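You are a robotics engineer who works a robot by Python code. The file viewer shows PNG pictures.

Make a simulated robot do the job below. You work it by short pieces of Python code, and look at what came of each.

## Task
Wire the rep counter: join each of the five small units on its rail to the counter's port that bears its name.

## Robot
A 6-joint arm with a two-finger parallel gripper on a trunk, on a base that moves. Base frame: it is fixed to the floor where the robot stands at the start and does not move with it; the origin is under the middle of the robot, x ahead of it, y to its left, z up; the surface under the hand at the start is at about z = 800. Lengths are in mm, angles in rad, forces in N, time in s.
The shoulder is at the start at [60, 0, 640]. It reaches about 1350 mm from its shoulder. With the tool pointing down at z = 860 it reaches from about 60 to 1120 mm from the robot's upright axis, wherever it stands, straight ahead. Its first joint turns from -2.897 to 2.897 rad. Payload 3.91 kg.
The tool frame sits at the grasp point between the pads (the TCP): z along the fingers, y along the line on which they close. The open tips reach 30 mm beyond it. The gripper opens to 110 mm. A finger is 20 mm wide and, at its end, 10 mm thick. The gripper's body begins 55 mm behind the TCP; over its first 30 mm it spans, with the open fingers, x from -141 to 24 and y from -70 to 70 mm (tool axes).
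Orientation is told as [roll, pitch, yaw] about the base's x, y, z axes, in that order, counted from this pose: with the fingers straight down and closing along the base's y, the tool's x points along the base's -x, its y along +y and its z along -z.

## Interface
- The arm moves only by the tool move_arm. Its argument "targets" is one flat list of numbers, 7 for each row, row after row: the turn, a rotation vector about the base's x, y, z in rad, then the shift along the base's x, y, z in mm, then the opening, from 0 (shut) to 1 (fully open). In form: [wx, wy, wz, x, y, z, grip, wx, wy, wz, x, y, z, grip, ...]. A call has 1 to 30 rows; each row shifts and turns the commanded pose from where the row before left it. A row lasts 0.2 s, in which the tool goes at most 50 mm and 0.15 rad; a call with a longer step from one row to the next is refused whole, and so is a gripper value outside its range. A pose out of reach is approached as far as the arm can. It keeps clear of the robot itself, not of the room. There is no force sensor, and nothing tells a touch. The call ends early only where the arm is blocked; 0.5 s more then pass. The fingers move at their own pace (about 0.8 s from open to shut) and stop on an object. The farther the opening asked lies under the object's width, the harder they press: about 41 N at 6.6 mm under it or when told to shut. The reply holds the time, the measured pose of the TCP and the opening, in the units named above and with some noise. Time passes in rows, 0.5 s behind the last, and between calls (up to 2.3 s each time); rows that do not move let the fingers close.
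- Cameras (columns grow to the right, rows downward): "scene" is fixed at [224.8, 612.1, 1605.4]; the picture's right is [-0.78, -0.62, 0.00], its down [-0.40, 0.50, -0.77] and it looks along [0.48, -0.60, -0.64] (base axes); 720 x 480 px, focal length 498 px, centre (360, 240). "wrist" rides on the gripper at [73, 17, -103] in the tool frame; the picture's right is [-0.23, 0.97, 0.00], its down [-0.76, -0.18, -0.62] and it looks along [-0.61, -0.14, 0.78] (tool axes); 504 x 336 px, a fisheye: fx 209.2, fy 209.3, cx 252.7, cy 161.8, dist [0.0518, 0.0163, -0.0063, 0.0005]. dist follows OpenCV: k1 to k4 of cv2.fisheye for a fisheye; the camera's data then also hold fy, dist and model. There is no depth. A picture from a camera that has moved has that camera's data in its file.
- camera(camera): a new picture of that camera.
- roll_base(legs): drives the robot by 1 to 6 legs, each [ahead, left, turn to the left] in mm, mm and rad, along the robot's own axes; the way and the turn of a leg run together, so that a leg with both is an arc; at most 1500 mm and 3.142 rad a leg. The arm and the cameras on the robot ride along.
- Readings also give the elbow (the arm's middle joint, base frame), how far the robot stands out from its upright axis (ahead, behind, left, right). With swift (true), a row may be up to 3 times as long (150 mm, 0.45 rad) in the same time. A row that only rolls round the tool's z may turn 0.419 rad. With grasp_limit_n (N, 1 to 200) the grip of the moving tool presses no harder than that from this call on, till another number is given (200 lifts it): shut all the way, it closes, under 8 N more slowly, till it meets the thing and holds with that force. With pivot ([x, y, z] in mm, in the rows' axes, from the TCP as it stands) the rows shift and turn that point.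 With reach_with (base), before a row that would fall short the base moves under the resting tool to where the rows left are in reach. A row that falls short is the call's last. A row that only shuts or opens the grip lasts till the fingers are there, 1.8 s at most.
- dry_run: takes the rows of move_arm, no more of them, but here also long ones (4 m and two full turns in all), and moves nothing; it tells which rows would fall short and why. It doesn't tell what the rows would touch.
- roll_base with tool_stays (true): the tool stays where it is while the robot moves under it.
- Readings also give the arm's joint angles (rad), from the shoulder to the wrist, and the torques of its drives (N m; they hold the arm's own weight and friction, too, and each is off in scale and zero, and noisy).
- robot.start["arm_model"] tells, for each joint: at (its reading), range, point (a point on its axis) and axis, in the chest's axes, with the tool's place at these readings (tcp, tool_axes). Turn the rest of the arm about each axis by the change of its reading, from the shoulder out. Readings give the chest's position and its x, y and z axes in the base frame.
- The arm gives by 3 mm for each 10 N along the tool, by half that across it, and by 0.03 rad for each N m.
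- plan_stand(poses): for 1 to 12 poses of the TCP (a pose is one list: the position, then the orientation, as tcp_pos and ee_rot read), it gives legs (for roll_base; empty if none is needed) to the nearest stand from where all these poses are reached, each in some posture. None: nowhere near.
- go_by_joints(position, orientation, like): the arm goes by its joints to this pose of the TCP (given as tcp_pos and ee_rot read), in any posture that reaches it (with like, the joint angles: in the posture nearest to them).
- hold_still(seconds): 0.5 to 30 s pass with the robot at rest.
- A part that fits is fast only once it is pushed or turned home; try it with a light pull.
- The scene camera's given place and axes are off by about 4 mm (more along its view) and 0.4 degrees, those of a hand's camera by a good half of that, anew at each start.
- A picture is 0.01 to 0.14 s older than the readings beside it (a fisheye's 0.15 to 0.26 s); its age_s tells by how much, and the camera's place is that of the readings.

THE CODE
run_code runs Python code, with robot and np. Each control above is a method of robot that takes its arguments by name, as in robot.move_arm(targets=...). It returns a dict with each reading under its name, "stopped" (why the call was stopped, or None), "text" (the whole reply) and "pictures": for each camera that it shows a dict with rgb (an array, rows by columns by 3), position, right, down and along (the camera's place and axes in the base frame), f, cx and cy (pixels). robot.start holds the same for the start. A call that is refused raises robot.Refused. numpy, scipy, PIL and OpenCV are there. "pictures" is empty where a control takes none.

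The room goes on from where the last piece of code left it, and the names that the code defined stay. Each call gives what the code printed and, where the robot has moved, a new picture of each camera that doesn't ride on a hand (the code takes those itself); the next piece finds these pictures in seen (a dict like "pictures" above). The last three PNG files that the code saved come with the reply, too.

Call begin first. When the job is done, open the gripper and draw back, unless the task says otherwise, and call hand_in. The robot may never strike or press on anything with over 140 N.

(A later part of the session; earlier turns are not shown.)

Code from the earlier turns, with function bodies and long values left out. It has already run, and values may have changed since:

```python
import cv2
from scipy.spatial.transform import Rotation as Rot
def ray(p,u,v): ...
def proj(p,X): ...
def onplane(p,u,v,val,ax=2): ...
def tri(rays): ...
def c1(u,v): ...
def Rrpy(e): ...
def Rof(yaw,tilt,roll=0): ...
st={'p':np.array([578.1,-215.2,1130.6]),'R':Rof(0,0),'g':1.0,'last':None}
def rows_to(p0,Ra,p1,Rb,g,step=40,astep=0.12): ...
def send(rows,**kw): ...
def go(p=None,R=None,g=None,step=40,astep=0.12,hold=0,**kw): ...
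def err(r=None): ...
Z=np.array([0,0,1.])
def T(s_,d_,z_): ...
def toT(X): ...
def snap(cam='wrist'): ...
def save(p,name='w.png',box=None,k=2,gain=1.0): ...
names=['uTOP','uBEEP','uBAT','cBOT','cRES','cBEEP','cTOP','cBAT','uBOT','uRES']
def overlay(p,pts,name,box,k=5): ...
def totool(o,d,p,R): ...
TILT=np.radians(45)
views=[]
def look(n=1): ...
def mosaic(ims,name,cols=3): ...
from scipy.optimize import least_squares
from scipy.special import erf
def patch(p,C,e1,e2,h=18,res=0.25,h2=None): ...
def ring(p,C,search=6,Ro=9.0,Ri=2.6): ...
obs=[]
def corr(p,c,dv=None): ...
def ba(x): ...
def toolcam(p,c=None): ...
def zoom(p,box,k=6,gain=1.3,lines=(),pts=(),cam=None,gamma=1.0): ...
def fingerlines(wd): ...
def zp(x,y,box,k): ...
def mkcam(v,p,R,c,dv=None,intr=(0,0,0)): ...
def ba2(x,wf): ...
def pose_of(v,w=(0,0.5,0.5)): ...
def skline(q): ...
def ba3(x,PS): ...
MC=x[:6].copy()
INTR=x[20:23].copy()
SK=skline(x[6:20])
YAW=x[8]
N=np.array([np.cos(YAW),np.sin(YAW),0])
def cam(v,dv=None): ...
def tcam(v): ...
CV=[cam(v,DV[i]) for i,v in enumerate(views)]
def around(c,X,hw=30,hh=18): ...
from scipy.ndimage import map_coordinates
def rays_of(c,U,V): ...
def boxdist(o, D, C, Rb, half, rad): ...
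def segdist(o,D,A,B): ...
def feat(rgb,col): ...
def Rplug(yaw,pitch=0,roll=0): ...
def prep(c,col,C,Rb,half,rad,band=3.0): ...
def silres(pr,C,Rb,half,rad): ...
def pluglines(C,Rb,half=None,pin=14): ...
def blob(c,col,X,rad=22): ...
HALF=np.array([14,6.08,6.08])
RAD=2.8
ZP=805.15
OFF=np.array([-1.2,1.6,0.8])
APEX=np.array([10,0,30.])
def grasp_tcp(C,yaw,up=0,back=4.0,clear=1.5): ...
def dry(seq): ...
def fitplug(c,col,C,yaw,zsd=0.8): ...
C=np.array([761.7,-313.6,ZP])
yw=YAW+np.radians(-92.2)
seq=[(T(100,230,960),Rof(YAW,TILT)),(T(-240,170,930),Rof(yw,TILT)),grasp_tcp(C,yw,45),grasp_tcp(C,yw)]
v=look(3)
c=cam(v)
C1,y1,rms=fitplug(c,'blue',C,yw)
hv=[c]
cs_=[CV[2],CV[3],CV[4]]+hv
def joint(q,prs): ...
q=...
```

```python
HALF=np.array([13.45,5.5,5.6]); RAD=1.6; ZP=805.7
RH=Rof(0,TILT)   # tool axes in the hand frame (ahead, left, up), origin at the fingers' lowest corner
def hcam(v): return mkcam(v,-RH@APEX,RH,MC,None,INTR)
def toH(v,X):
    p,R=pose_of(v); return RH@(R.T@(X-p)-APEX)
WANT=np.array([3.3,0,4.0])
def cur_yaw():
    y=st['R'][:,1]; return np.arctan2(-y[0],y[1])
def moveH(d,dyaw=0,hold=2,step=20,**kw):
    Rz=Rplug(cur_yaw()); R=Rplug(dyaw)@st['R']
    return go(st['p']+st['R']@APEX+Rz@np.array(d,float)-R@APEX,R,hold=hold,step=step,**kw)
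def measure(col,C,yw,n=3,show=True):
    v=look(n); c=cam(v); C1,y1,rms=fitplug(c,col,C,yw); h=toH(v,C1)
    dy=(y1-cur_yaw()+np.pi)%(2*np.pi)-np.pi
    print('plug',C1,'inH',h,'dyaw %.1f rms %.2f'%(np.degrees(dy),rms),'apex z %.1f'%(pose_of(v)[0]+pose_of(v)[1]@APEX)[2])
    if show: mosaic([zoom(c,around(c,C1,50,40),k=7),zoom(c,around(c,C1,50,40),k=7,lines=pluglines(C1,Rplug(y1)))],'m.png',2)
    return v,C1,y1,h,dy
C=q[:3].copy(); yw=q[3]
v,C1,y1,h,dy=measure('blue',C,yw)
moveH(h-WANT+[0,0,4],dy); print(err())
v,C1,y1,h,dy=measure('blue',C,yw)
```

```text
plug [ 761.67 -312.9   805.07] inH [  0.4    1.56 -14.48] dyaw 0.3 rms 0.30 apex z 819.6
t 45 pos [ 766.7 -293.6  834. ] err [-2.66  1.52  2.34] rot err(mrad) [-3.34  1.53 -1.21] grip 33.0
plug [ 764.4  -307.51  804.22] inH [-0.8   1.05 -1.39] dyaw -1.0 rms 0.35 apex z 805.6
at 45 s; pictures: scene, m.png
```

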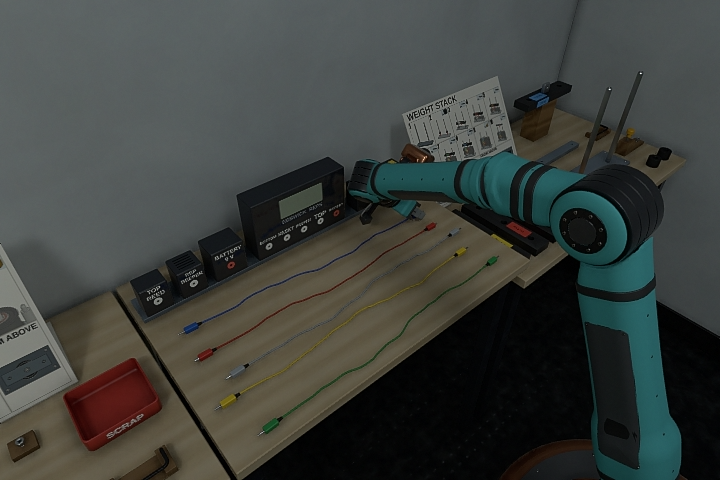

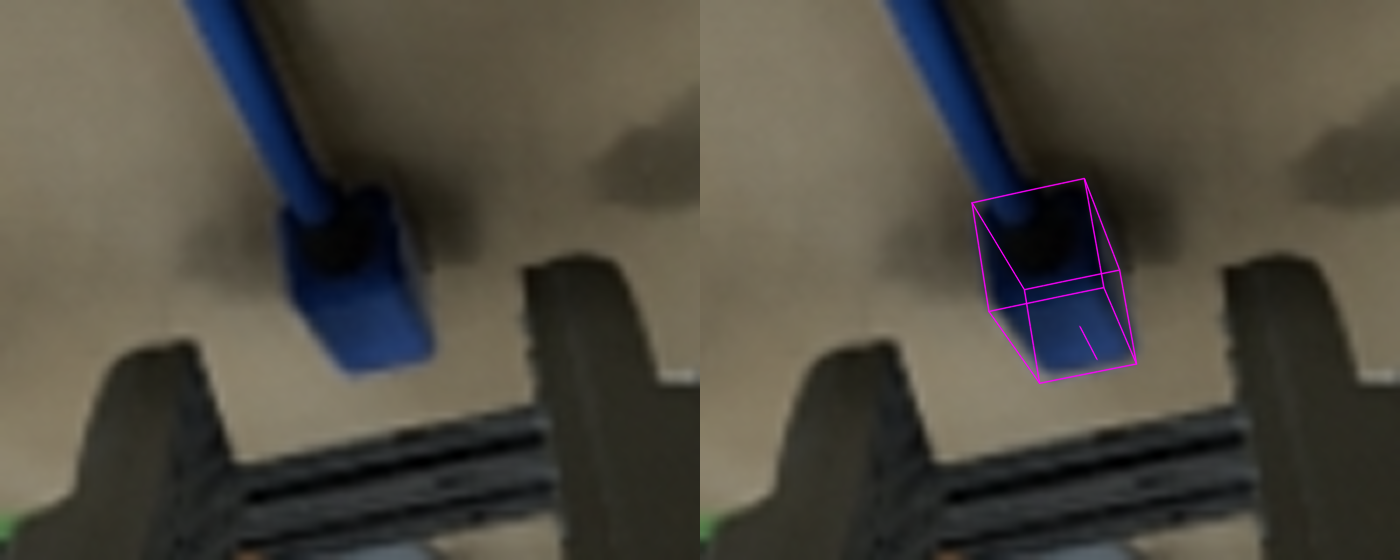

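```python
from scipy.spatial import ConvexHull
SG=np.array([[a,b,c_] for a in(-1,1) for b in(-1,1) for c_ in(-1,1)],float)
def silpts(c,C,Rb,half,rad,sp=0.9):
    # points on the outline: (local point on inner box, outward direction in world)
    o=c['position']; Pl=SG*(np.array(half)-rad); P=C+Pl@Rb.T
    w=(C-o)/np.linalg.norm(C-o); e1=np.cross(w,[0.3,0.2,1]); e1/=np.linalg.norm(e1); e2=np.cross(w,e1)
    d=P-o; xy=np.stack([d@e1/(d@w),d@e2/(d@w)],1); hv_=ConvexHull(xy).vertices; out=[]
    for i,j in zip(hv_,np.roll(hv_,-1)):
        n=np.cross(d[i],d[j]); n/=np.linalg.norm(n)
        if n@(C-P[i])>0: n=-n
        L=np.linalg.norm(proj(c,P[i])-proj(c,P[j])); k=max(1,int(L/sp))
        for t in (np.arange(k)+.5)/k:
            out.append((SG[i]*(1-t)+SG[j]*t,n,(i,j)))
    return out
def edges(c,C,Rb,half,rad,srch=2.5,keep=None):
    E=[]; o=c['position']; img=c['rgb'].astype(np.float32); ts=np.arange(-srch-1,srch+1.01,0.1)
    for sg,n,ij in silpts(c,C,Rb,half,rad):
        X=C+Rb@(sg*(np.array(half)-rad))+n*rad; D=((X-o)/np.linalg.norm(X-o))[None]; ax=Rb[:,0]
        if segdist(o,D,C-ax*half[0],C-ax*(half[0]+12))[0]<4.3 or segdist(o,D,C+ax*half[0],C+ax*(half[0]+13))[0]<2.6 and (C-o)@ax/np.linalg.norm(C-o)<0.9: continue
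        if keep and not keep(sg,ij): continue
        u=proj(c,X); m=proj(c,X+n*0.5)-u; m/=np.linalg.norm(m); P=(u+ts[:,None]*m).astype(np.float32)
        pr=np.stack([map_coordinates(c.setdefault('_sp',[__import__('scipy.ndimage').ndimage.spline_filter(img[...,k]) for k in range(3)])[k] if '_sp' not in c else c['_sp'][k],[P[:,1],P[:,0]],order=3,prefilter=False) for k in range(3)],1)
        g=np.linalg.norm(pr[10:]-pr[:-10],axis=1); tt=ts[5:-5]; gw=g*np.exp(-0.5*(tt/(srch*1.2))**2); k=gw.argmax()
        lo=max(0,k-4); k=lo+g[lo:k+5].argmax()
        if 0<k<len(g)-1 and g[k]>8: E.append((sg,n,u+tt[k]*m,m,min(1,g[k]/30),ij))
    return E
def edgeres(c,E,C,Rb,half,rad):
    sg=np.array([e[0] for e in E]); n=np.array([e[1] for e in E]); uv=np.array([e[2] for e in E]); m=np.array([e[3] for e in E]); w=np.array([e[4] for e in E])
    X=C+(sg*(np.array(half)-rad))@Rb.T+n*rad
    return ((proj(c,X)-uv)*m).sum(1)*w
hv.append(cam(v)); cs_=[CV[2],CV[3],CV[4]]+hv
def joint2(q,Es):
    r=[edgeres(c_,E,q[:3]+q[8+3*i:11+3*i],Rplug(q[3]),q[4:7],q[7])/0.4 for i,(c_,E) in enumerate(zip(cs_,Es))]
    return np.concatenate(r+[q[8:]/np.repeat([0.6]*3+[1.3]*len(hv),3)])
q=np.concatenate([q,[2.5,0,-0.5]])
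for it in range(3):
    Es=[edges(c_,q[:3]+q[8+3*i:11+3*i],Rplug(q[3]),q[4:7],q[7],2.0) for i,c_ in enumerate(cs_)]
    o=least_squares(joint2,q,args=(Es,),x_scale=[1,1,1,.05]+[1]*(len(q)-4),loss='soft_l1'); q=o.x
print(q[:8],np.degrees(q[3]-YAW),np.median(np.abs(o.fun))*0.4); print(q[8:].reshape(-1,3))
def edgeimg(c_,C,Rb,E,half=None,k=8,hw=30,hh=26,gain=1.4,pts=()):
    b=around(c_,C,hw,hh); im=zoom(c_,b,k=k,gain=gain,gamma=0.8,lines=pluglines(C,Rb,half),pts=pts)
    for e in E: cv2.circle(im,tuple(int(z) for z in (e[2]-b[:2]+.5)*k),1,(0,255,0),-1)
    return im
mosaic([edgeimg(c_,q[:3]+q[8+3*i:11+3*i],Rplug(q[3]),Es[i],q[4:7],k=6) for i,c_ in enumerate(cs_)],'m.png',4)
print(toH(v,q[:3]+q[-3:]))
```

```text
[ 761.73 -313.81  804.8    -1.81   13.7     5.59    5.74    1.23] -92.40679985653038 0.10701043377175751
[[ 0.21  0.31 -0.05]
 [-0.12  0.29  0.2 ]
 [ 0.02 -0.1   0.03]
 [ 1.58 -1.16  0.11]
 [-3.1   0.29  0.57]
 [-0.18 -0.56 -0.21]
 [-0.12 -1.48 -3.5 ]]
[ 7.4   0.15 -4.35]
at 45 s; pictures: m.png
```

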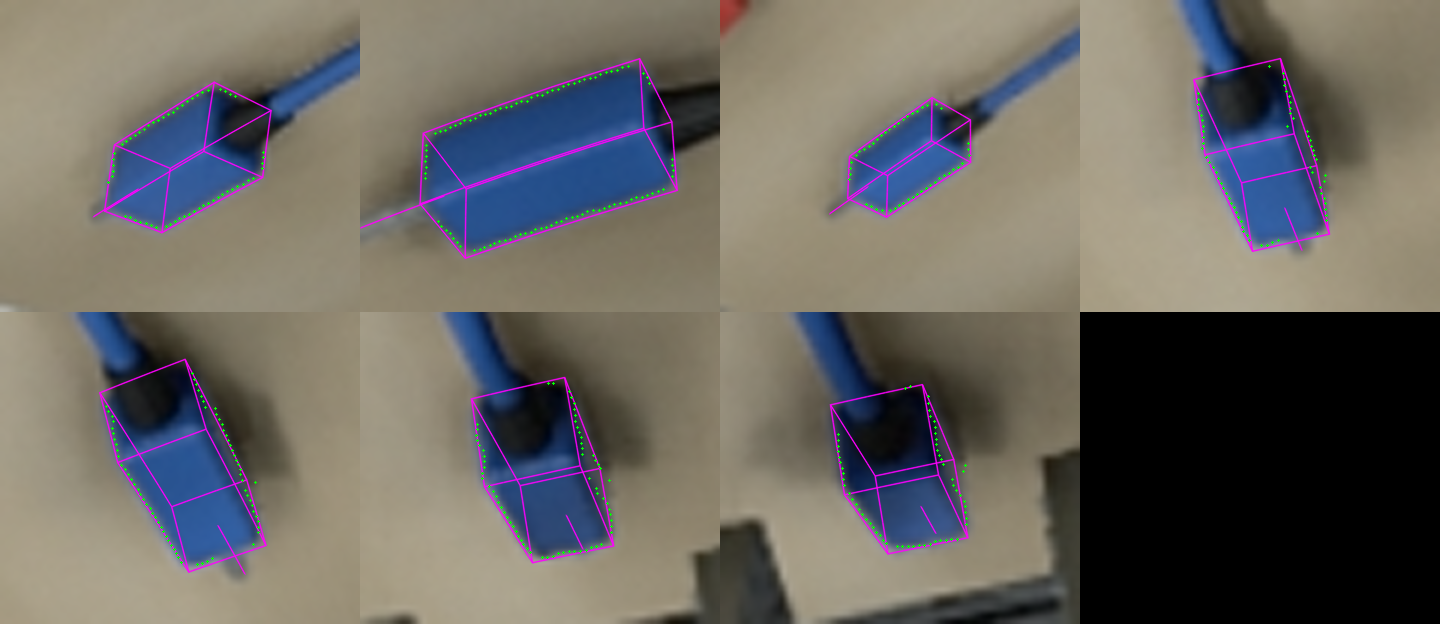

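```python
r=robot.hold_still(seconds=1.0); st['last']=r; print(err())
v2=look(3); print(v['position'],v2['position'],v['read'],v2['read'])
b=(205,70,305,150)
mosaic([zoom(v,b,k=7,gamma=.8,lines=fingerlines(33),cam=tcam(v)),zoom(v2,b,k=7,gamma=.8,lines=fingerlines(33),cam=tcam(v))],'m.png',2)
c2=cam(v2)
for n in('uRES',):
    rr=ring(c2,SK[n]); print(rr['X']-SK[n],rr['cc'],rr['rms'])
    for c_ in hv:
        try: rr=ring(c_,SK[n],search=10); print(proj(c_,SK[n]),rr['uv']-proj(c_,SK[n]),toT(rr['X'])-toT(SK[n]),rr['cc'])
        except Exception as e: print(e)
```

```text
t 46 pos [ 766.8 -293.5  834.1] err [-2.56  1.62  2.44] rot err(mrad) [-3.67  0.16 -0.79] grip 33.0
[ 811.9 -177.7  854.6] [ 811.9 -177.6  854.8] (array([ 766.7, -293.6,  834. ]), array([-0.  , -0.79, -1.81])) (array([ 766.8, -293.5,  834.1]), array([ 0.  , -0.79, -1.81]))
[ 0.56  2.72 -0.1 ] 0.97541237 0.07081165307048425
[371.82 102.26] [ 1.05 -0.17] [2.13 0.   0.66] 0.983771
[424.6   59.68] [-4.46  2.02] [-8.75 -0.   -2.93] 0.90777135
[383.09 131.52] [ 0.1  -0.45] [ 0.4   0.   -0.28] 0.96485305
[381.95 149.18] [ 1.32 -4.12] [ 4.32  0.   -2.74] 0.97512764
at 46 s; pictures: scene, m.png
```

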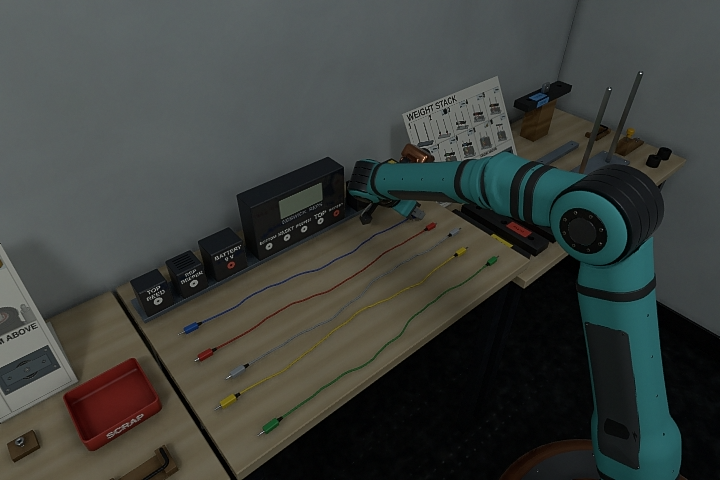

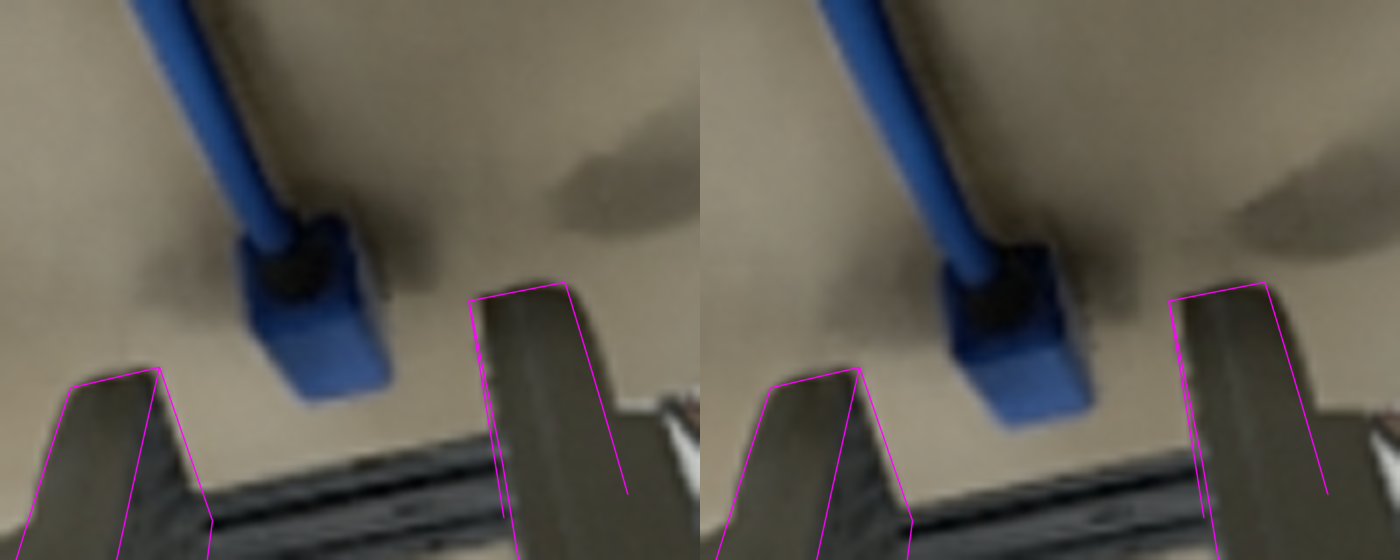

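```python
_look=look
def look(n=3,wait=1.0):
    st['last']=robot.hold_still(seconds=wait); return _look(n)
P_g,R_g=st['p'].copy(),st['R'].copy()
hv2=[v2]
for up in(20,50,90):
    go(P_g+Z*up,R_g,step=25); hv2.append(look())
go(T(-240,170,930),Rof(YAW-np.radians(45),TILT),g=1.0)
views2=[]
for s_,d_,z_,dy,th in [(-240,150,920,-30,45),(-260,70,885,0,45),(-130,65,880,0,45),(-30,140,930,25,30),(-30,140,930,-30,30),(10,60,880,0,45),(120,110,900,-25,55),(240,65,880,0,45),(350,65,880,0,45),(240,150,930,30,35)]:
    go(T(s_,d_,z_),Rof(YAW+np.radians(dy),np.radians(th)),step=30); views2.append(look()); print(err())
views_old,obs_old=views,obs
views=views2; obs=[]
for vi,v_ in enumerate(views):
    c_=cam(v_)
    for n in names:
        u=proj(c_,SK[n]); dd=SK[n]-c_['position']
        if 25<u[0]<480 and 10<u[1]<200 and dd@N/np.linalg.norm(dd)>0.5:
            q_=ring(c_,SK[n])
            if q_['cc']>0.85 and q_['rms']<0.07: obs.append((vi,n,q_['uv'],q_))
for w in((1,0,0),(0,1,0),(0,0,1),(0,.5,.5),(0.3,0.35,0.35)):
    PS=[pose_of(v_,w) for v_ in views]
    x0=np.concatenate([MC,[918,-50,YAW,370.5,290,200,-200,-310.7,844,0,0,0,0,0],np.zeros(3+6*len(views))])
    o=least_squares(ba3,x0,args=(PS,),x_scale='jac'); x=o.x; k=2*len(obs)
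    print(w,len(obs),'mount',x[:6],'intr',x[20:23],'px rms %.3f'%(np.sqrt(np.mean(o.fun[:k]**2))*0.07),'cost %.1f'%o.cost,'dv rms',x[23:].reshape(-1,6).std(0))
    print('   ',x[6:20],np.degrees(x[8]))
print(x[23:].reshape(-1,6))
```

```text
t 56 pos [ 721.4 -254.5  923.4] err [-1.6   0.14  3.4 ] rot err(mrad) [ 3.04 -0.84 -1.62] grip 109.8
t 58 pos [ 794.1 -289.8  887.7] err [-3.26  0.48  2.7 ] rot err(mrad) [ 3.95  1.63 -3.51] grip 109.8
t 61 pos [ 826.5 -162.9  884.2] err [-1.84  1.03  4.2 ] rot err(mrad) [ 3.95  1.63 -3.51] grip 109.8
t 64 pos [773.2 -48.6 931.7] err [-1.72  2.32  1.7 ] rot err(mrad) [ 0.86  3.9  -2.38] grip 109.8
t 67 pos [771.7 -49.2 931.2] err [-3.22  1.72  1.2 ] rot err(mrad) [ 1.69 -0.7   1.55] grip 109.8
t 70 pos [858.9 -26.  884.3] err [-2.42  1.78  4.3 ] rot err(mrad) [-2.59  5.02 -2.57] grip 109.8
t 73 pos [833.1  89.9 902.2] err [-1.3  -0.12  2.2 ] rot err(mrad) [ 3.46 -0.17 -1.62] grip 109.8
t 75 pos [901.1 199.  883.2] err [-1.45  0.45  3.2 ] rot err(mrad) [-2.69  0.95  1.13] grip 109.8
t 78 pos [922.3 306.1 881.5] err [-2.32 -0.22  1.5 ] rot err(mrad) [-2.69  0.95  1.13] grip 109.8
t 80 pos [816.5 217.3 932.1] err [-2.78  1.7   2.1 ] rot err(mrad) [-0.42 -1.34 -1.22] grip 109.8
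(1, 0, 0) 54 mount [ 1.78  0.77 -3.69  6.09 -7.41  1.43] intr [ 1.45  0.12 -0.24] px rms 0.025 cost 35.3 dv rms [0.86 0.87 0.51 2.31 0.71 1.03]
    [ 919.2   -49.57   -0.2   370.18  290.15  200.03 -199.88 -309.77  841.89    0.09   -0.      0.05    0.02    0.13] -11.593830947943452
(0, 1, 0) 54 mount [ 1.55  0.64 -4.22  2.63 -5.64  0.89] intr [-0.12  0.18  0.07] px rms 0.019 cost 15.6 dv rms [0.5  0.4  0.55 0.53 0.58 0.57]
    [ 917.52  -49.82   -0.2   369.29  289.67  199.83 -199.99 -309.91  844.21   -0.45   -0.26   -0.04   -0.23   -0.43] -11.542388864914805
(0, 0, 1) 54 mount [ 1.42  0.34 -3.63  1.23 -4.99  0.52] intr [-0.15  0.14  0.08] px rms 0.018 cost 18.1 dv rms [0.5  0.61 0.54 1.08 0.48 1.04]
    [ 918.29  -49.31   -0.2   369.02  289.55  199.82 -200.1  -310.25  843.66   -0.64   -0.38   -0.12   -0.15   -0.31] -11.453681660490716
(0, 0.5, 0.5) 54 mount [ 1.48  0.49 -3.93  1.93 -5.31  0.7 ] intr [-0.14  0.16  0.08] px rms 0.018 cost 13.3 dv rms [0.42 0.41 0.4  0.63 0.38 0.72]
    [ 917.9   -49.57   -0.2   369.15  289.61  199.83 -200.04 -310.08  843.94   -0.55   -0.32   -0.08   -0.19   -0.37] -11.497911010299823
(0.3, 0.35, 0.35) 54 mount [ 1.57  0.57 -3.86  3.17 -5.94  0.92] intr [ 0.34  0.15 -0.02] px rms 0.020 cost 15.0 dv rms [0.46 0.47 0.33 0.95 0.39 0.65]
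    [ 918.29  -49.57   -0.2   369.46  289.77  199.89 -199.99 -309.99  843.32   -0.35   -0.23   -0.04   -0.13   -0.22] -11.52673925362102
[[ 0.31  0.3  -0.52  0.27  0.33  0.65]
 [-0.49 -0.36  0.45  1.54 -0.41 -0.38]
 [ 0.69 -0.14  0.52  1.71 -0.75 -0.92]
 [ 0.04  0.8   0.02 -0.37  0.13 -1.39]
 [ 0.7   0.35  0.11  0.05 -0.46 -0.14]
 [-0.18  0.37 -0.14 -1.37  0.4   0.08]
 [ 0.25 -0.18 -0.06  0.4  -0.14  0.26]
 [-0.54 -0.32 -0.45 -0.63  0.43 -0.29]
 [-0.17 -0.97 -0.17 -1.03  0.28  0.25]
 [-0.61  0.15  0.24 -0.25  0.17  0.87]]
at 80 s; pictures: scene
```

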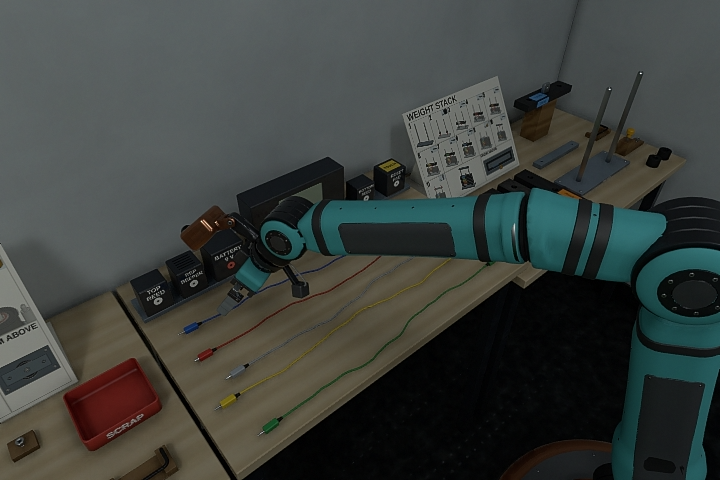

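```python
PS=[pose_of(v_) for v_ in views]
def ba4(y): return ba3(np.concatenate([y[:9],[370,290,200,-200,-310],y[9:10],np.zeros(5),y[10:]]),PS)
o=least_squares(ba4,np.concatenate([MC,[918,-50,YAW,844],np.zeros(3+6*len(views))]),x_scale='jac'); y=o.x
print(y[:13],o.cost,np.degrees(y[8]),np.sqrt(np.mean(o.fun[:2*len(obs)]**2))*.07,np.sqrt(np.diag(np.linalg.inv(o.jac.T@o.jac)))[:10])
MC=y[:6].copy(); INTR=y[10:13].copy(); YAW=y[8]; DV=y[13:].reshape(-1,6); SK=skline(np.concatenate([y[6:9],[370,290,200,-200,-310],y[9:10],np.zeros(5)]))
N=np.array([np.cos(YAW),np.sin(YAW),0]); Lf=np.array([-np.sin(YAW),np.cos(YAW),0]); O=np.array([y[6],y[7],0]); ZS=y[9]
CV=[cam(v_,DV[i]) for i,v_ in enumerate(views)]
cs_=[CV[0],CV[1],CV[2]]+[cam(v_) for v_ in hv2]
def joint2(q,Es):
    r=[edgeres(c_,E,q[:3]+q[8+3*i:11+3*i],Rplug(q[3]),q[4:7],q[7])/0.4 for i,(c_,E) in enumerate(zip(cs_,Es))]
    return np.concatenate(r+[q[8:]/0.45,[(q[5]-q[6])/0.05]])
q=np.array([*C,yw,13.6,5.6,5.6,1.3]+[0]*3*len(cs_))
for it in range(4):
    Es=[edges(c_,q[:3]+q[8+3*i:11+3*i],Rplug(q[3]),q[4:7],q[7],2.0) for i,c_ in enumerate(cs_)]
    o=least_squares(joint2,q,args=(Es,),x_scale=[1,1,1,.05]+[1]*(len(q)-4),loss='soft_l1'); q=o.x
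print(q[:8],np.degrees(q[3]-YAW),np.median(np.abs(o.fun))*0.4); print(q[8:].reshape(-1,3))
mosaic([edgeimg(c_,q[:3]+q[8+3*i:11+3*i],Rplug(q[3]),Es[i],q[4:7],k=6) for i,c_ in enumerate(cs_)],'m.png',4)
print(toH(v2,q[:3]+q[17:20]))
```

```text
[  1.58   0.32  -4.07   2.05  -5.72   1.36 917.98 -49.82  -0.2  843.93   0.63   0.23  -0.18] 15.659127954260848 -11.596829653884349 0.02328929648571035 [0.27 0.35 0.58 1.86 1.97 0.78 0.54 0.37 0.   0.4 ]
[ 761.94 -313.37  804.97   -1.8    12.89    4.79    4.79   -1.62] -91.70571248824159 0.17947825434739972
[[ 0.14 -0.53  0.09]
 [-0.29  0.07  0.32]
 [-0.09  0.1   0.1 ]
 [ 0.28 -0.05  0.11]
 [ 1.05  0.5   0.07]
 [-0.08  0.06 -0.57]
 [-0.66 -0.17 -0.34]]
[ 5.57  0.21 -0.65]
at 80 s; pictures: m.png
```

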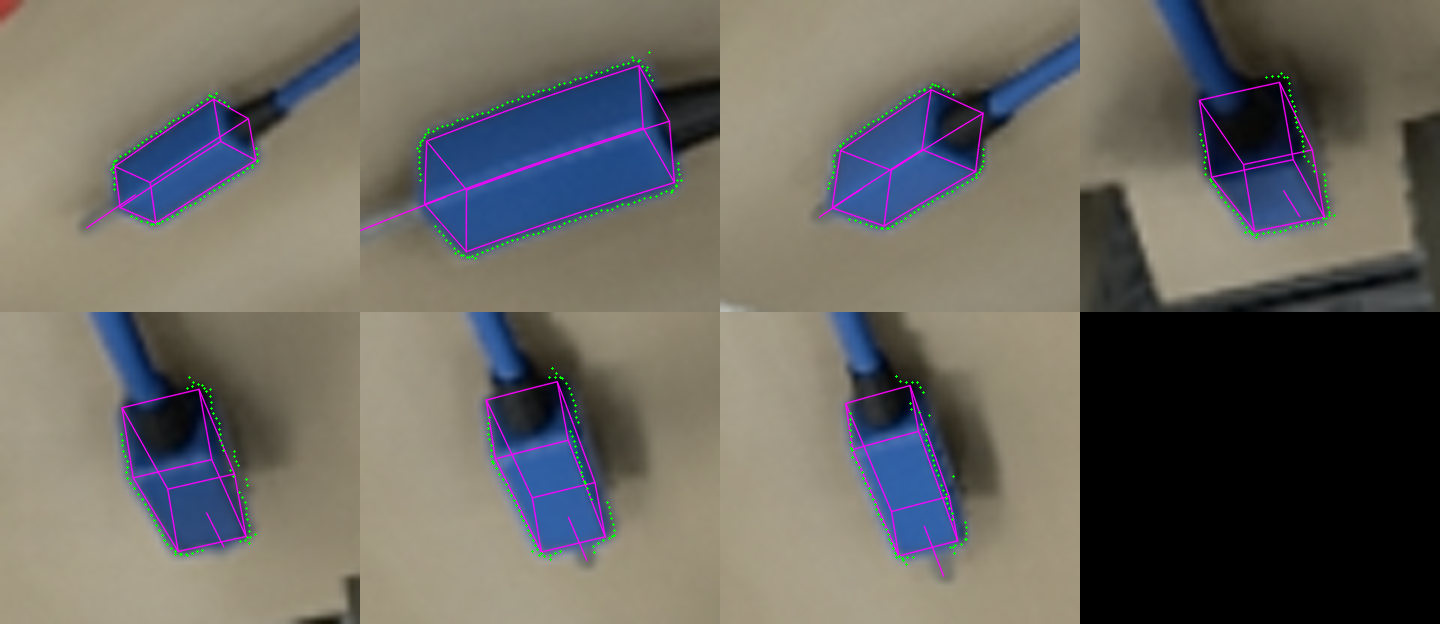

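```python
HALF=np.array([13.65,5.62,5.62]); RAD=1.3; ZP=805.0; OFF=np.array([-2.2,1.0,2.4])
def fitedge(c,C0,yw0,sd=(5,5,0.4),ysd=0.2,srch=(3.5,2.5,1.8),init=None):
    q=np.array([*C0,yw0]) if init is None else np.array(init,float)
    for s_ in srch:
        E=edges(c,q[:3],Rplug(q[3]),HALF,RAD,s_)
        def f(q):
            r=edgeres(c,E,q[:3],Rplug(q[3]),HALF,RAD)/0.5
            r=np.sign(r)*np.sqrt(2*(np.sqrt(1+r*r)-1))*np.sqrt(12/len(E))
            return np.concatenate([r,(q[:3]-C0)/np.array(sd),[(q[3]-yw0)/ysd]])
        o=least_squares(f,q,x_scale=[1,1,1,.05]); q=o.x
    return q[:3],q[3],E,np.median(np.abs(edgeres(c,E,q[:3],Rplug(q[3]),HALF,RAD)))
def measure(C0,yw0,sd=(5,5,0.4),ysd=0.2,col=None):
    v=look(); c=cam(v); init=None
    if col:
        C1,y1,_=fitplug(c,col,C0,yw0,zsd=0.1); init=[*C1,y1]
    C1,y1,E,rms=fitedge(c,np.array(C0),yw0,sd,ysd,init=init); h=toH(v,C1)
    dy=(y1-cur_yaw()+np.pi)%(2*np.pi)-np.pi
    print('plug',C1,'inH',h,'dyaw %.1f res %.2f'%(np.degrees(dy),rms),'apex z %.1f'%(pose_of(v)[0]+pose_of(v)[1]@APEX)[2])
    TILES.append(edgeimg(c,C1,Rplug(y1),E,k=7,hw=36,hh=32))
    return v,C1,y1,h,dy
C=q[:3].copy(); yw=YAW-np.radians(92.2); TILES=[]
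go(T(0,220,960),Rof(YAW-0.4,TILT),g=0.3); go(T(-240,170,930),Rof(yw,TILT))
p_,R_=grasp_tcp(C,yw,50,back=3.3); go(p_-OFF,R_,step=25)
v,C1,y1,h,dy=measure(C,yw)
moveH(h-WANT+[0,0,4],0,hold=0); v,C1,y1,h,dy=measure(C,yw,sd=(.7,.7,.6),ysd=0.02)
moveH(h-WANT,0,hold=0); v,C1,y1,h,dy=measure(C,yw,sd=(.7,.7,.6),ysd=0.02); print(err())
mosaic(TILES,'m.png',3)
```

```text
plug [ 763.01 -313.79  804.95] inH [  4.88   1.22 -45.25] dyaw 0.6 res 0.10 apex z 850.2
plug [ 762.5  -313.9   805.69] inH [ 2.59 -1.31 -0.6 ] dyaw 0.2 res 0.21 apex z 806.3
plug [ 762.04 -313.66  805.41] inH [ 2.78 -0.25  3.78] dyaw 0.2 res 0.19 apex z 801.6
t 92 pos [ 766.  -296.3  830.5] err [-2.    1.96  3.99] rot err(mrad) [ 5.58  0.09 -1.81] grip 32.2
at 93 s; pictures: scene, m.png
```

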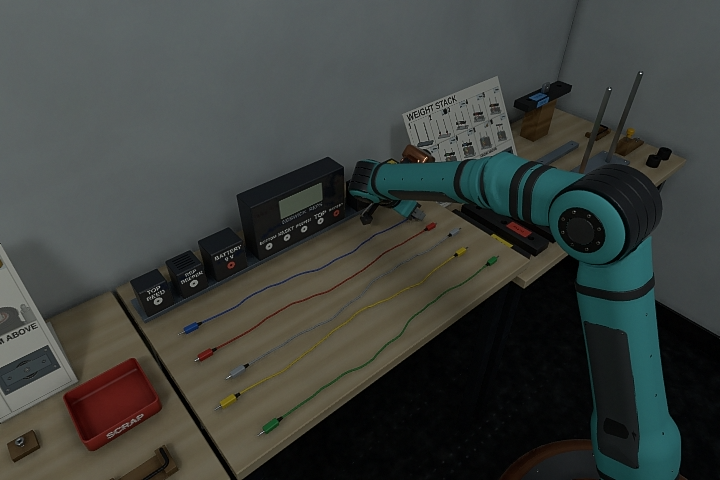

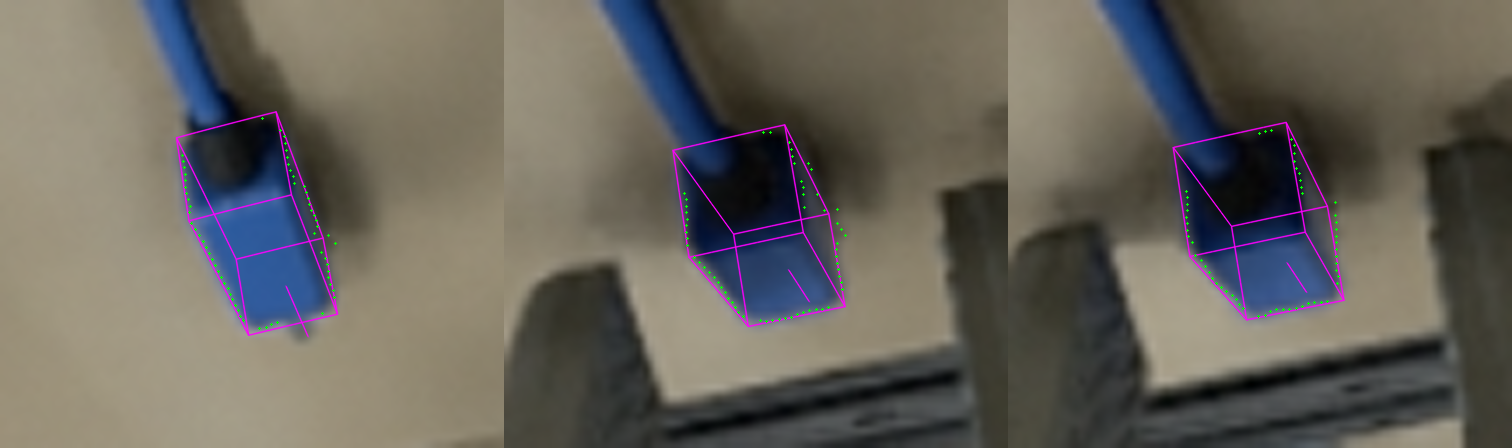

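```python
v_pre=v; h_pre=h.copy()
go(g=0.14); r=go(g=0.0); print(err())
v_cl=look(); print(err())
moveH([0,0,40],step=10,hold=0); v_up=look(); print(err())
def handimg(v,h,pitch=0,yaw=0,k=9,lines=True,pts=(),b=(222,92,282,148),gain=1.6):
    return zoom(v,b,k=k,gain=gain,gamma=.75,lines=pluglines(np.array(h),Rplug(yaw,pitch)) if lines else [],cam=hcam(v),pts=pts)
mosaic([handimg(v_,h_pre,lines=l) for l in(0,1) for v_ in(v_pre,v_cl,v_up)],'m.png',3)
```

```text
t 94 pos [ 767.1 -296.5  830.2] err [-0.9   1.76  3.69] rot err(mrad) [ 0.85 -2.4  -3.28] grip 10.6
t 95 pos [ 767.1 -296.4  830.2] err [-0.9   1.86  3.69] rot err(mrad) [-0.46 -3.53  0.13] grip 10.6
t 97 pos [ 765.6 -295.3  870.6] err [-2.4   2.96  4.09] rot err(mrad) [ 0.68 -3.08 -1.58] grip 10.6
at 97 s; pictures: scene, m.png
```

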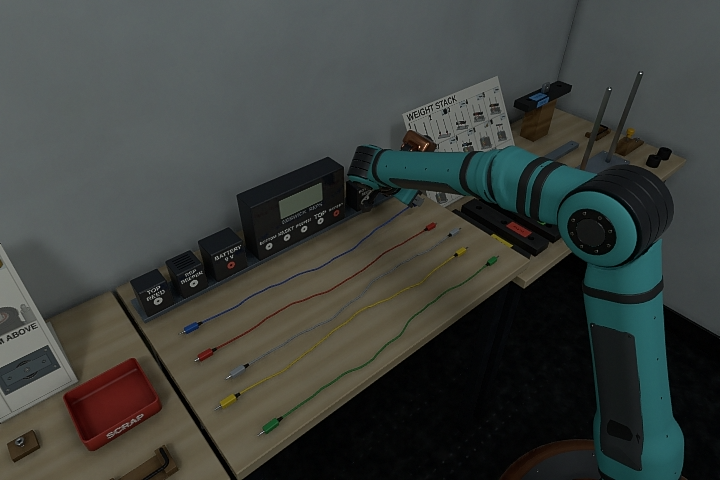

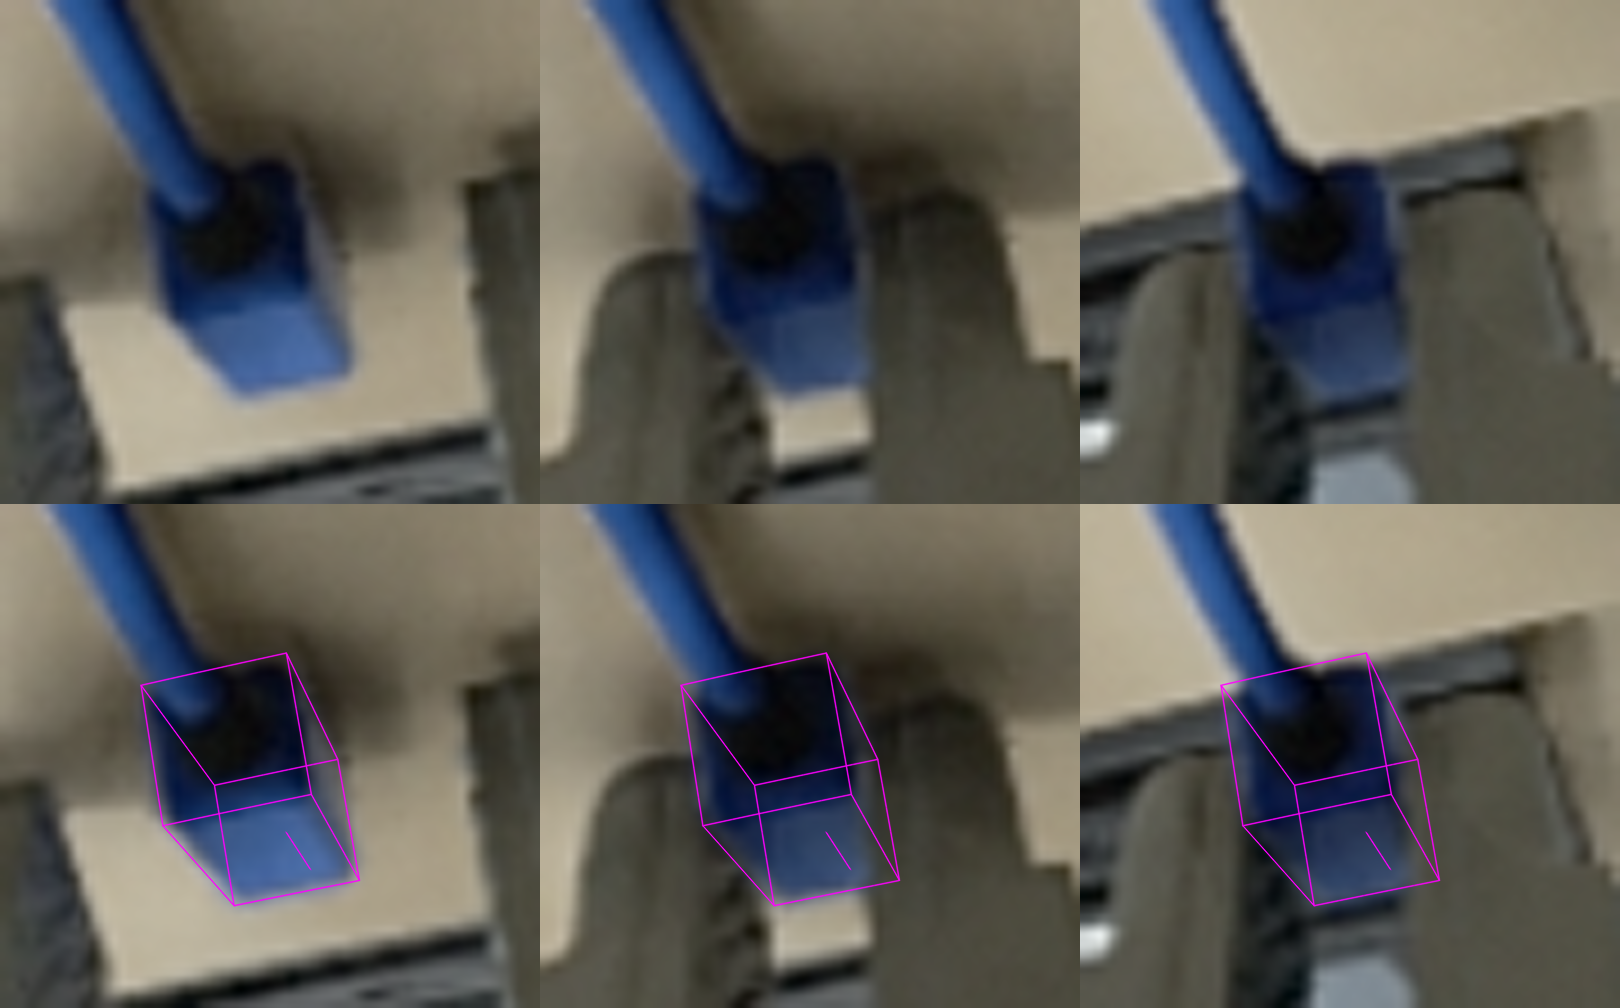

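```python
PIN=14.0
def tip_pose(X,yaw,tipH):
    R=Rof(yaw,TILT); return np.asarray(X)-Rplug(yaw)@tipH-R@APEX,R
def locate(v,verbose=True):
    c=cam(v); ob=[]
    for n in names:
        u=proj(c,SK[n]); dd=SK[n]-c['position']
        if 30<u[0]<475 and 10<u[1]<190 and dd@N/np.linalg.norm(dd)>0.5:
            q_=ring(c,SK[n],search=3)
            if q_['cc']>0.88 and q_['rms']<0.07 and abs(q_['Ro']-9.1)<0.5: ob.append((n,q_['uv']))
    f=lambda dv:np.concatenate([(proj(cam(v,dv),SK[n])-uv)/0.08 for n,uv in ob]+[dv[:3]/0.6,dv[3:]/2.0])
    o=least_squares(f,np.zeros(6),loss='soft_l1'); dv=o.x
    if verbose: print('  rings',[n for n,_ in ob],'dv',dv,'res',np.abs(o.fun[:-6]).max()*.08 if ob else None)
    p,R=pose_of(v); return p+dv[:3],Rot.from_rotvec(dv[3:]/1000).as_matrix()@R,dv
def tipstate(v,n,tipH,verbose=True):
    p,R,dv=locate(v,verbose); tip=p+R@(APEX+RH.T@tipH); e=tip-SK[n]; ax=R@RH.T@np.array([1,0,0.])
    e=np.array([e@N,e@Lf,e[2]])
    if verbose: print('  tip (in,left,up)',e,'axis yaw,pitch mrad %.0f %.0f'%(ax@Lf*1000,ax[2]*1000),'grip %.1f'%v['grip'])
    return e,dv,np.array([ax@Lf,ax[2]])
def moveT(d,**kw): return go(st['p']+N*d[0]+Lf*d[1]+Z*d[2],**kw)
def sockimg(v,dv,n,tipH,k=6,b=(190,75,320,165)):
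    c=cam(v,dv); a=np.linspace(0,2*np.pi,17); p,R=pose_of(v); p=p+dv[:3]; R=Rot.from_rotvec(dv[3:]/1000).as_matrix()@R
    return zoom(v,b,k=k,gain=1.5,gamma=.75,cam=c,lines=[[SK[n]+r_*(Lf*np.cos(t)+Z*np.sin(t)) for t in a] for r_ in(2.5,9)],pts=[p+R@(APEX+RH.T@tipH)])
tipH=np.array([2.8+13.5+PIN,0.23,3.8]); tgt='cTOP'
way=[tip_pose(T(-230,130,860),YAW-np.radians(55),tipH),tip_pose(T(-120,110,860),YAW-np.radians(15),tipH),tip_pose(SK[tgt]-N*50+Z*5,YAW,tipH),tip_pose(SK[tgt]-N*25,YAW,tipH)]
print(dry(way))
for p_,R_ in way: go(p_-OFF,R_,step=20,astep=0.08)
v=look(); print(err()); e,dv,ang=tipstate(v,tgt,tipH)
save(v,k=2,gain=1.3); mosaic([sockimg(v,dv,tgt,tipH),handimg(v,h_pre+[0,.48,0],k=6,b=(190,75,320,165))],'m.png',2)
```

```text
every row is in reach
t 105 pos [840.3 -82.4 869.6] err [-1.76  3.67  3.59] rot err(mrad) [ 1.58  4.16 -0.89] grip 10.6
  rings ['uBAT', 'cBOT', 'cRES', 'cBEEP', 'uBOT', 'uRES'] dv [-0.42 -0.26 -0.09  0.11  0.13 -1.28] res 0.06637090135313883
  tip (in,left,up) [-25.71   1.93   0.25] axis yaw,pitch mrad -1 -5 grip 10.6
at 105 s; pictures: scene, w.png, m.png
```

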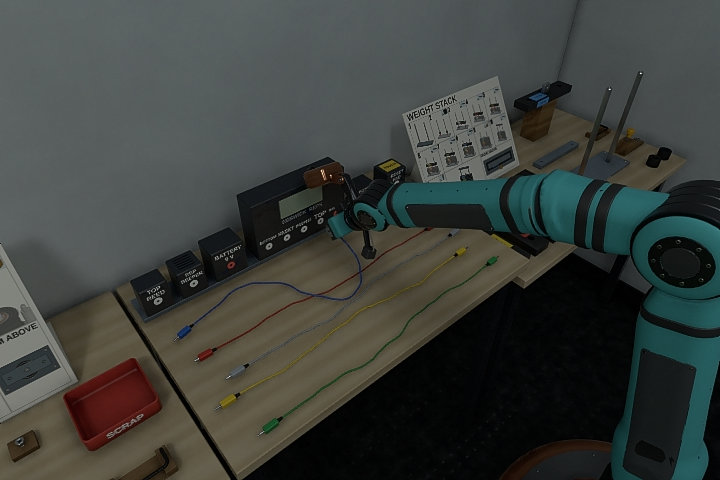

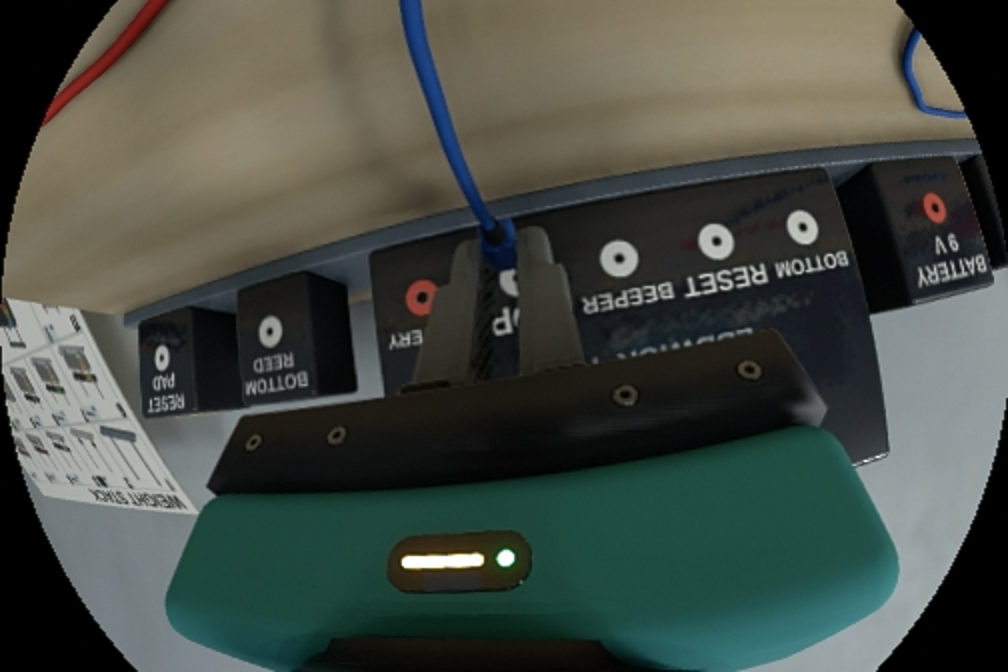

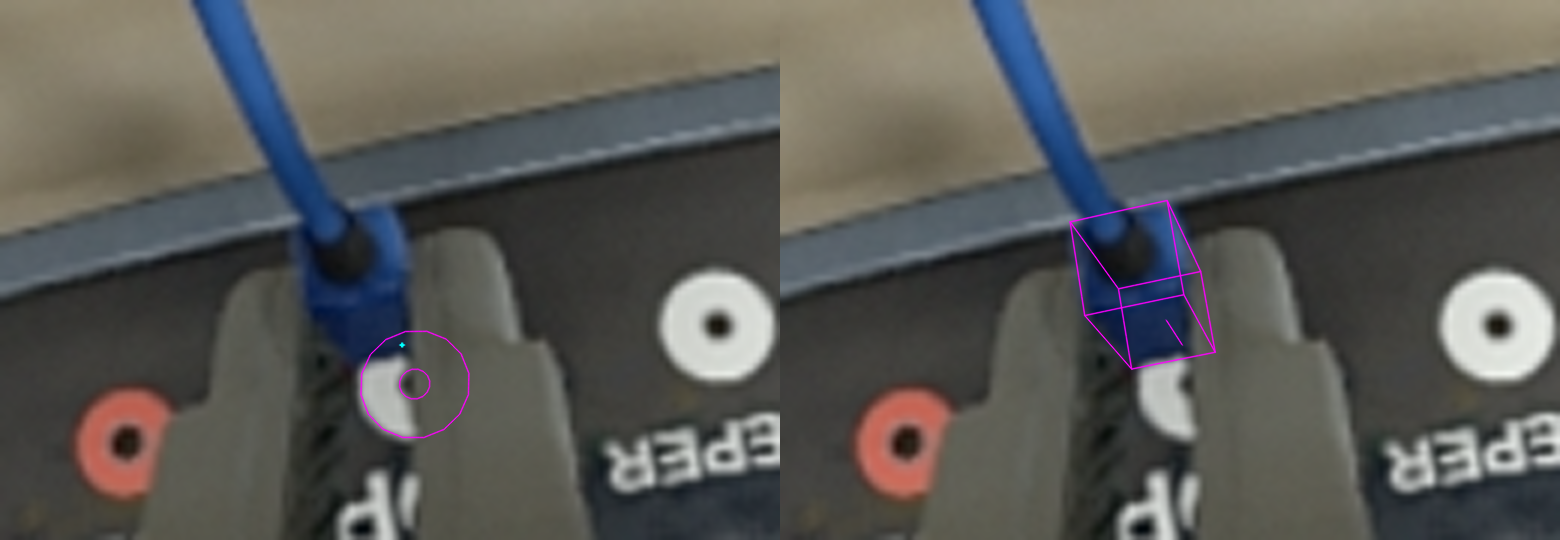

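```python
def align(tgt,tipH,depth,tol=0.3,it=4,e=None):
    for i in range(it):
        if e is not None:
            if abs(e[0]-depth)<1.0 and np.abs(e[1:]).max()<tol: break
            moveT([depth-e[0],-e[1],-e[2]],step=8)
        v=look(); e,dv,ang=tipstate(v,tgt,tipH)
    return v,e,dv
v,e,dv=align(tgt,tipH,-3,e=e); print(st['last']['joint torques'])
TILES=[sockimg(v,dv,tgt,tipH)]
for i in range(2):
    moveT([3.5,0,0],step=2); v=look(); e,dv,ang=tipstate(v,tgt,tipH); print(err(),st['last']['joint torques']); TILES.append(sockimg(v,dv,tgt,tipH))
sc=snap('scene'); TILES.append(cv2.resize(zoom(sc,(270,150,400,240),k=6,gain=1.6),(780,540)))
mosaic(TILES,'m.png',2)
```

```text
rings ['cBOT', 'cRES', 'cBEEP', 'cBAT', 'uBOT', 'uRES'] dv [-0.04  0.06  0.19  0.55 -0.19 -0.98] res 0.05553879660789107
  tip (in,left,up) [-2.92 -1.    0.36] axis yaw,pitch mrad -2 -5 grip 10.6
  rings ['cBOT', 'cRES', 'cBEEP', 'cBAT', 'uBOT', 'uRES'] dv [ 0.51 -0.09  0.19  0.44 -0.3  -1.02] res 0.044130075039731764
  tip (in,left,up) [-2.78 -0.41 -0.08] axis yaw,pitch mrad -2 -5 grip 10.6
  rings ['cBOT', 'cRES', 'cBEEP', 'cBAT', 'uBOT', 'uRES'] dv [ 0.35 -0.15 -0.06 -0.43  0.03 -1.31] res 0.03593376420610639
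  tip (in,left,up) [-2.62  0.17  0.42] axis yaw,pitch mrad -2 -5 grip 10.6
  rings ['cBOT', 'cRES', 'cBEEP', 'cBAT', 'uBOT', 'uRES'] dv [ 0.34 -0.15 -0.09 -0.49  0.06 -1.49] res 0.046863646217957466
  tip (in,left,up) [-3.11  0.01 -0.01] axis yaw,pitch mrad -2 -5 grip 10.6
[-0.12, -34.11, -1.61, -20.36, 0.16, -0.95, -0.09]
  rings ['cBOT', 'cRES', 'cBEEP', 'cBAT', 'uBOT', 'uRES'] dv [-0.47 -0.32 -0.32  0.02  0.22 -0.65] res 0.056237731109149536
  tip (in,left,up) [0.39 0.09 0.01] axis yaw,pitch mrad -2 -4 grip 10.6
t 114 pos [865.5 -89.2 869.7] err [-1.44  2.67  4.63] rot err(mrad) [ 1.58  4.16 -0.89] grip 10.6 [-0.47, -34.45, -1.1, -21.23, 0.08, -0.94, -0.07]
  rings ['cBOT', 'cRES', 'cBEEP', 'cBAT', 'uBOT', 'uRES'] dv [ 0.05 -0.32  1.13  0.82 -0.44 -1.31] res 0.07259575446397548
  tip (in,left,up) [ 2.7   0.35 -0.24] axis yaw,pitch mrad -2 -9 grip 10.6
t 115 pos [867.4 -90.3 867.8] err [-2.97  2.28  2.73] rot err(mrad) [ 1.7   8.22 -2.6 ] grip 10.6 [-0.75, -34.14, -1.46, -22.02, 0.02, -1.51, -0.09]
at 115 s; pictures: scene, m.png
```

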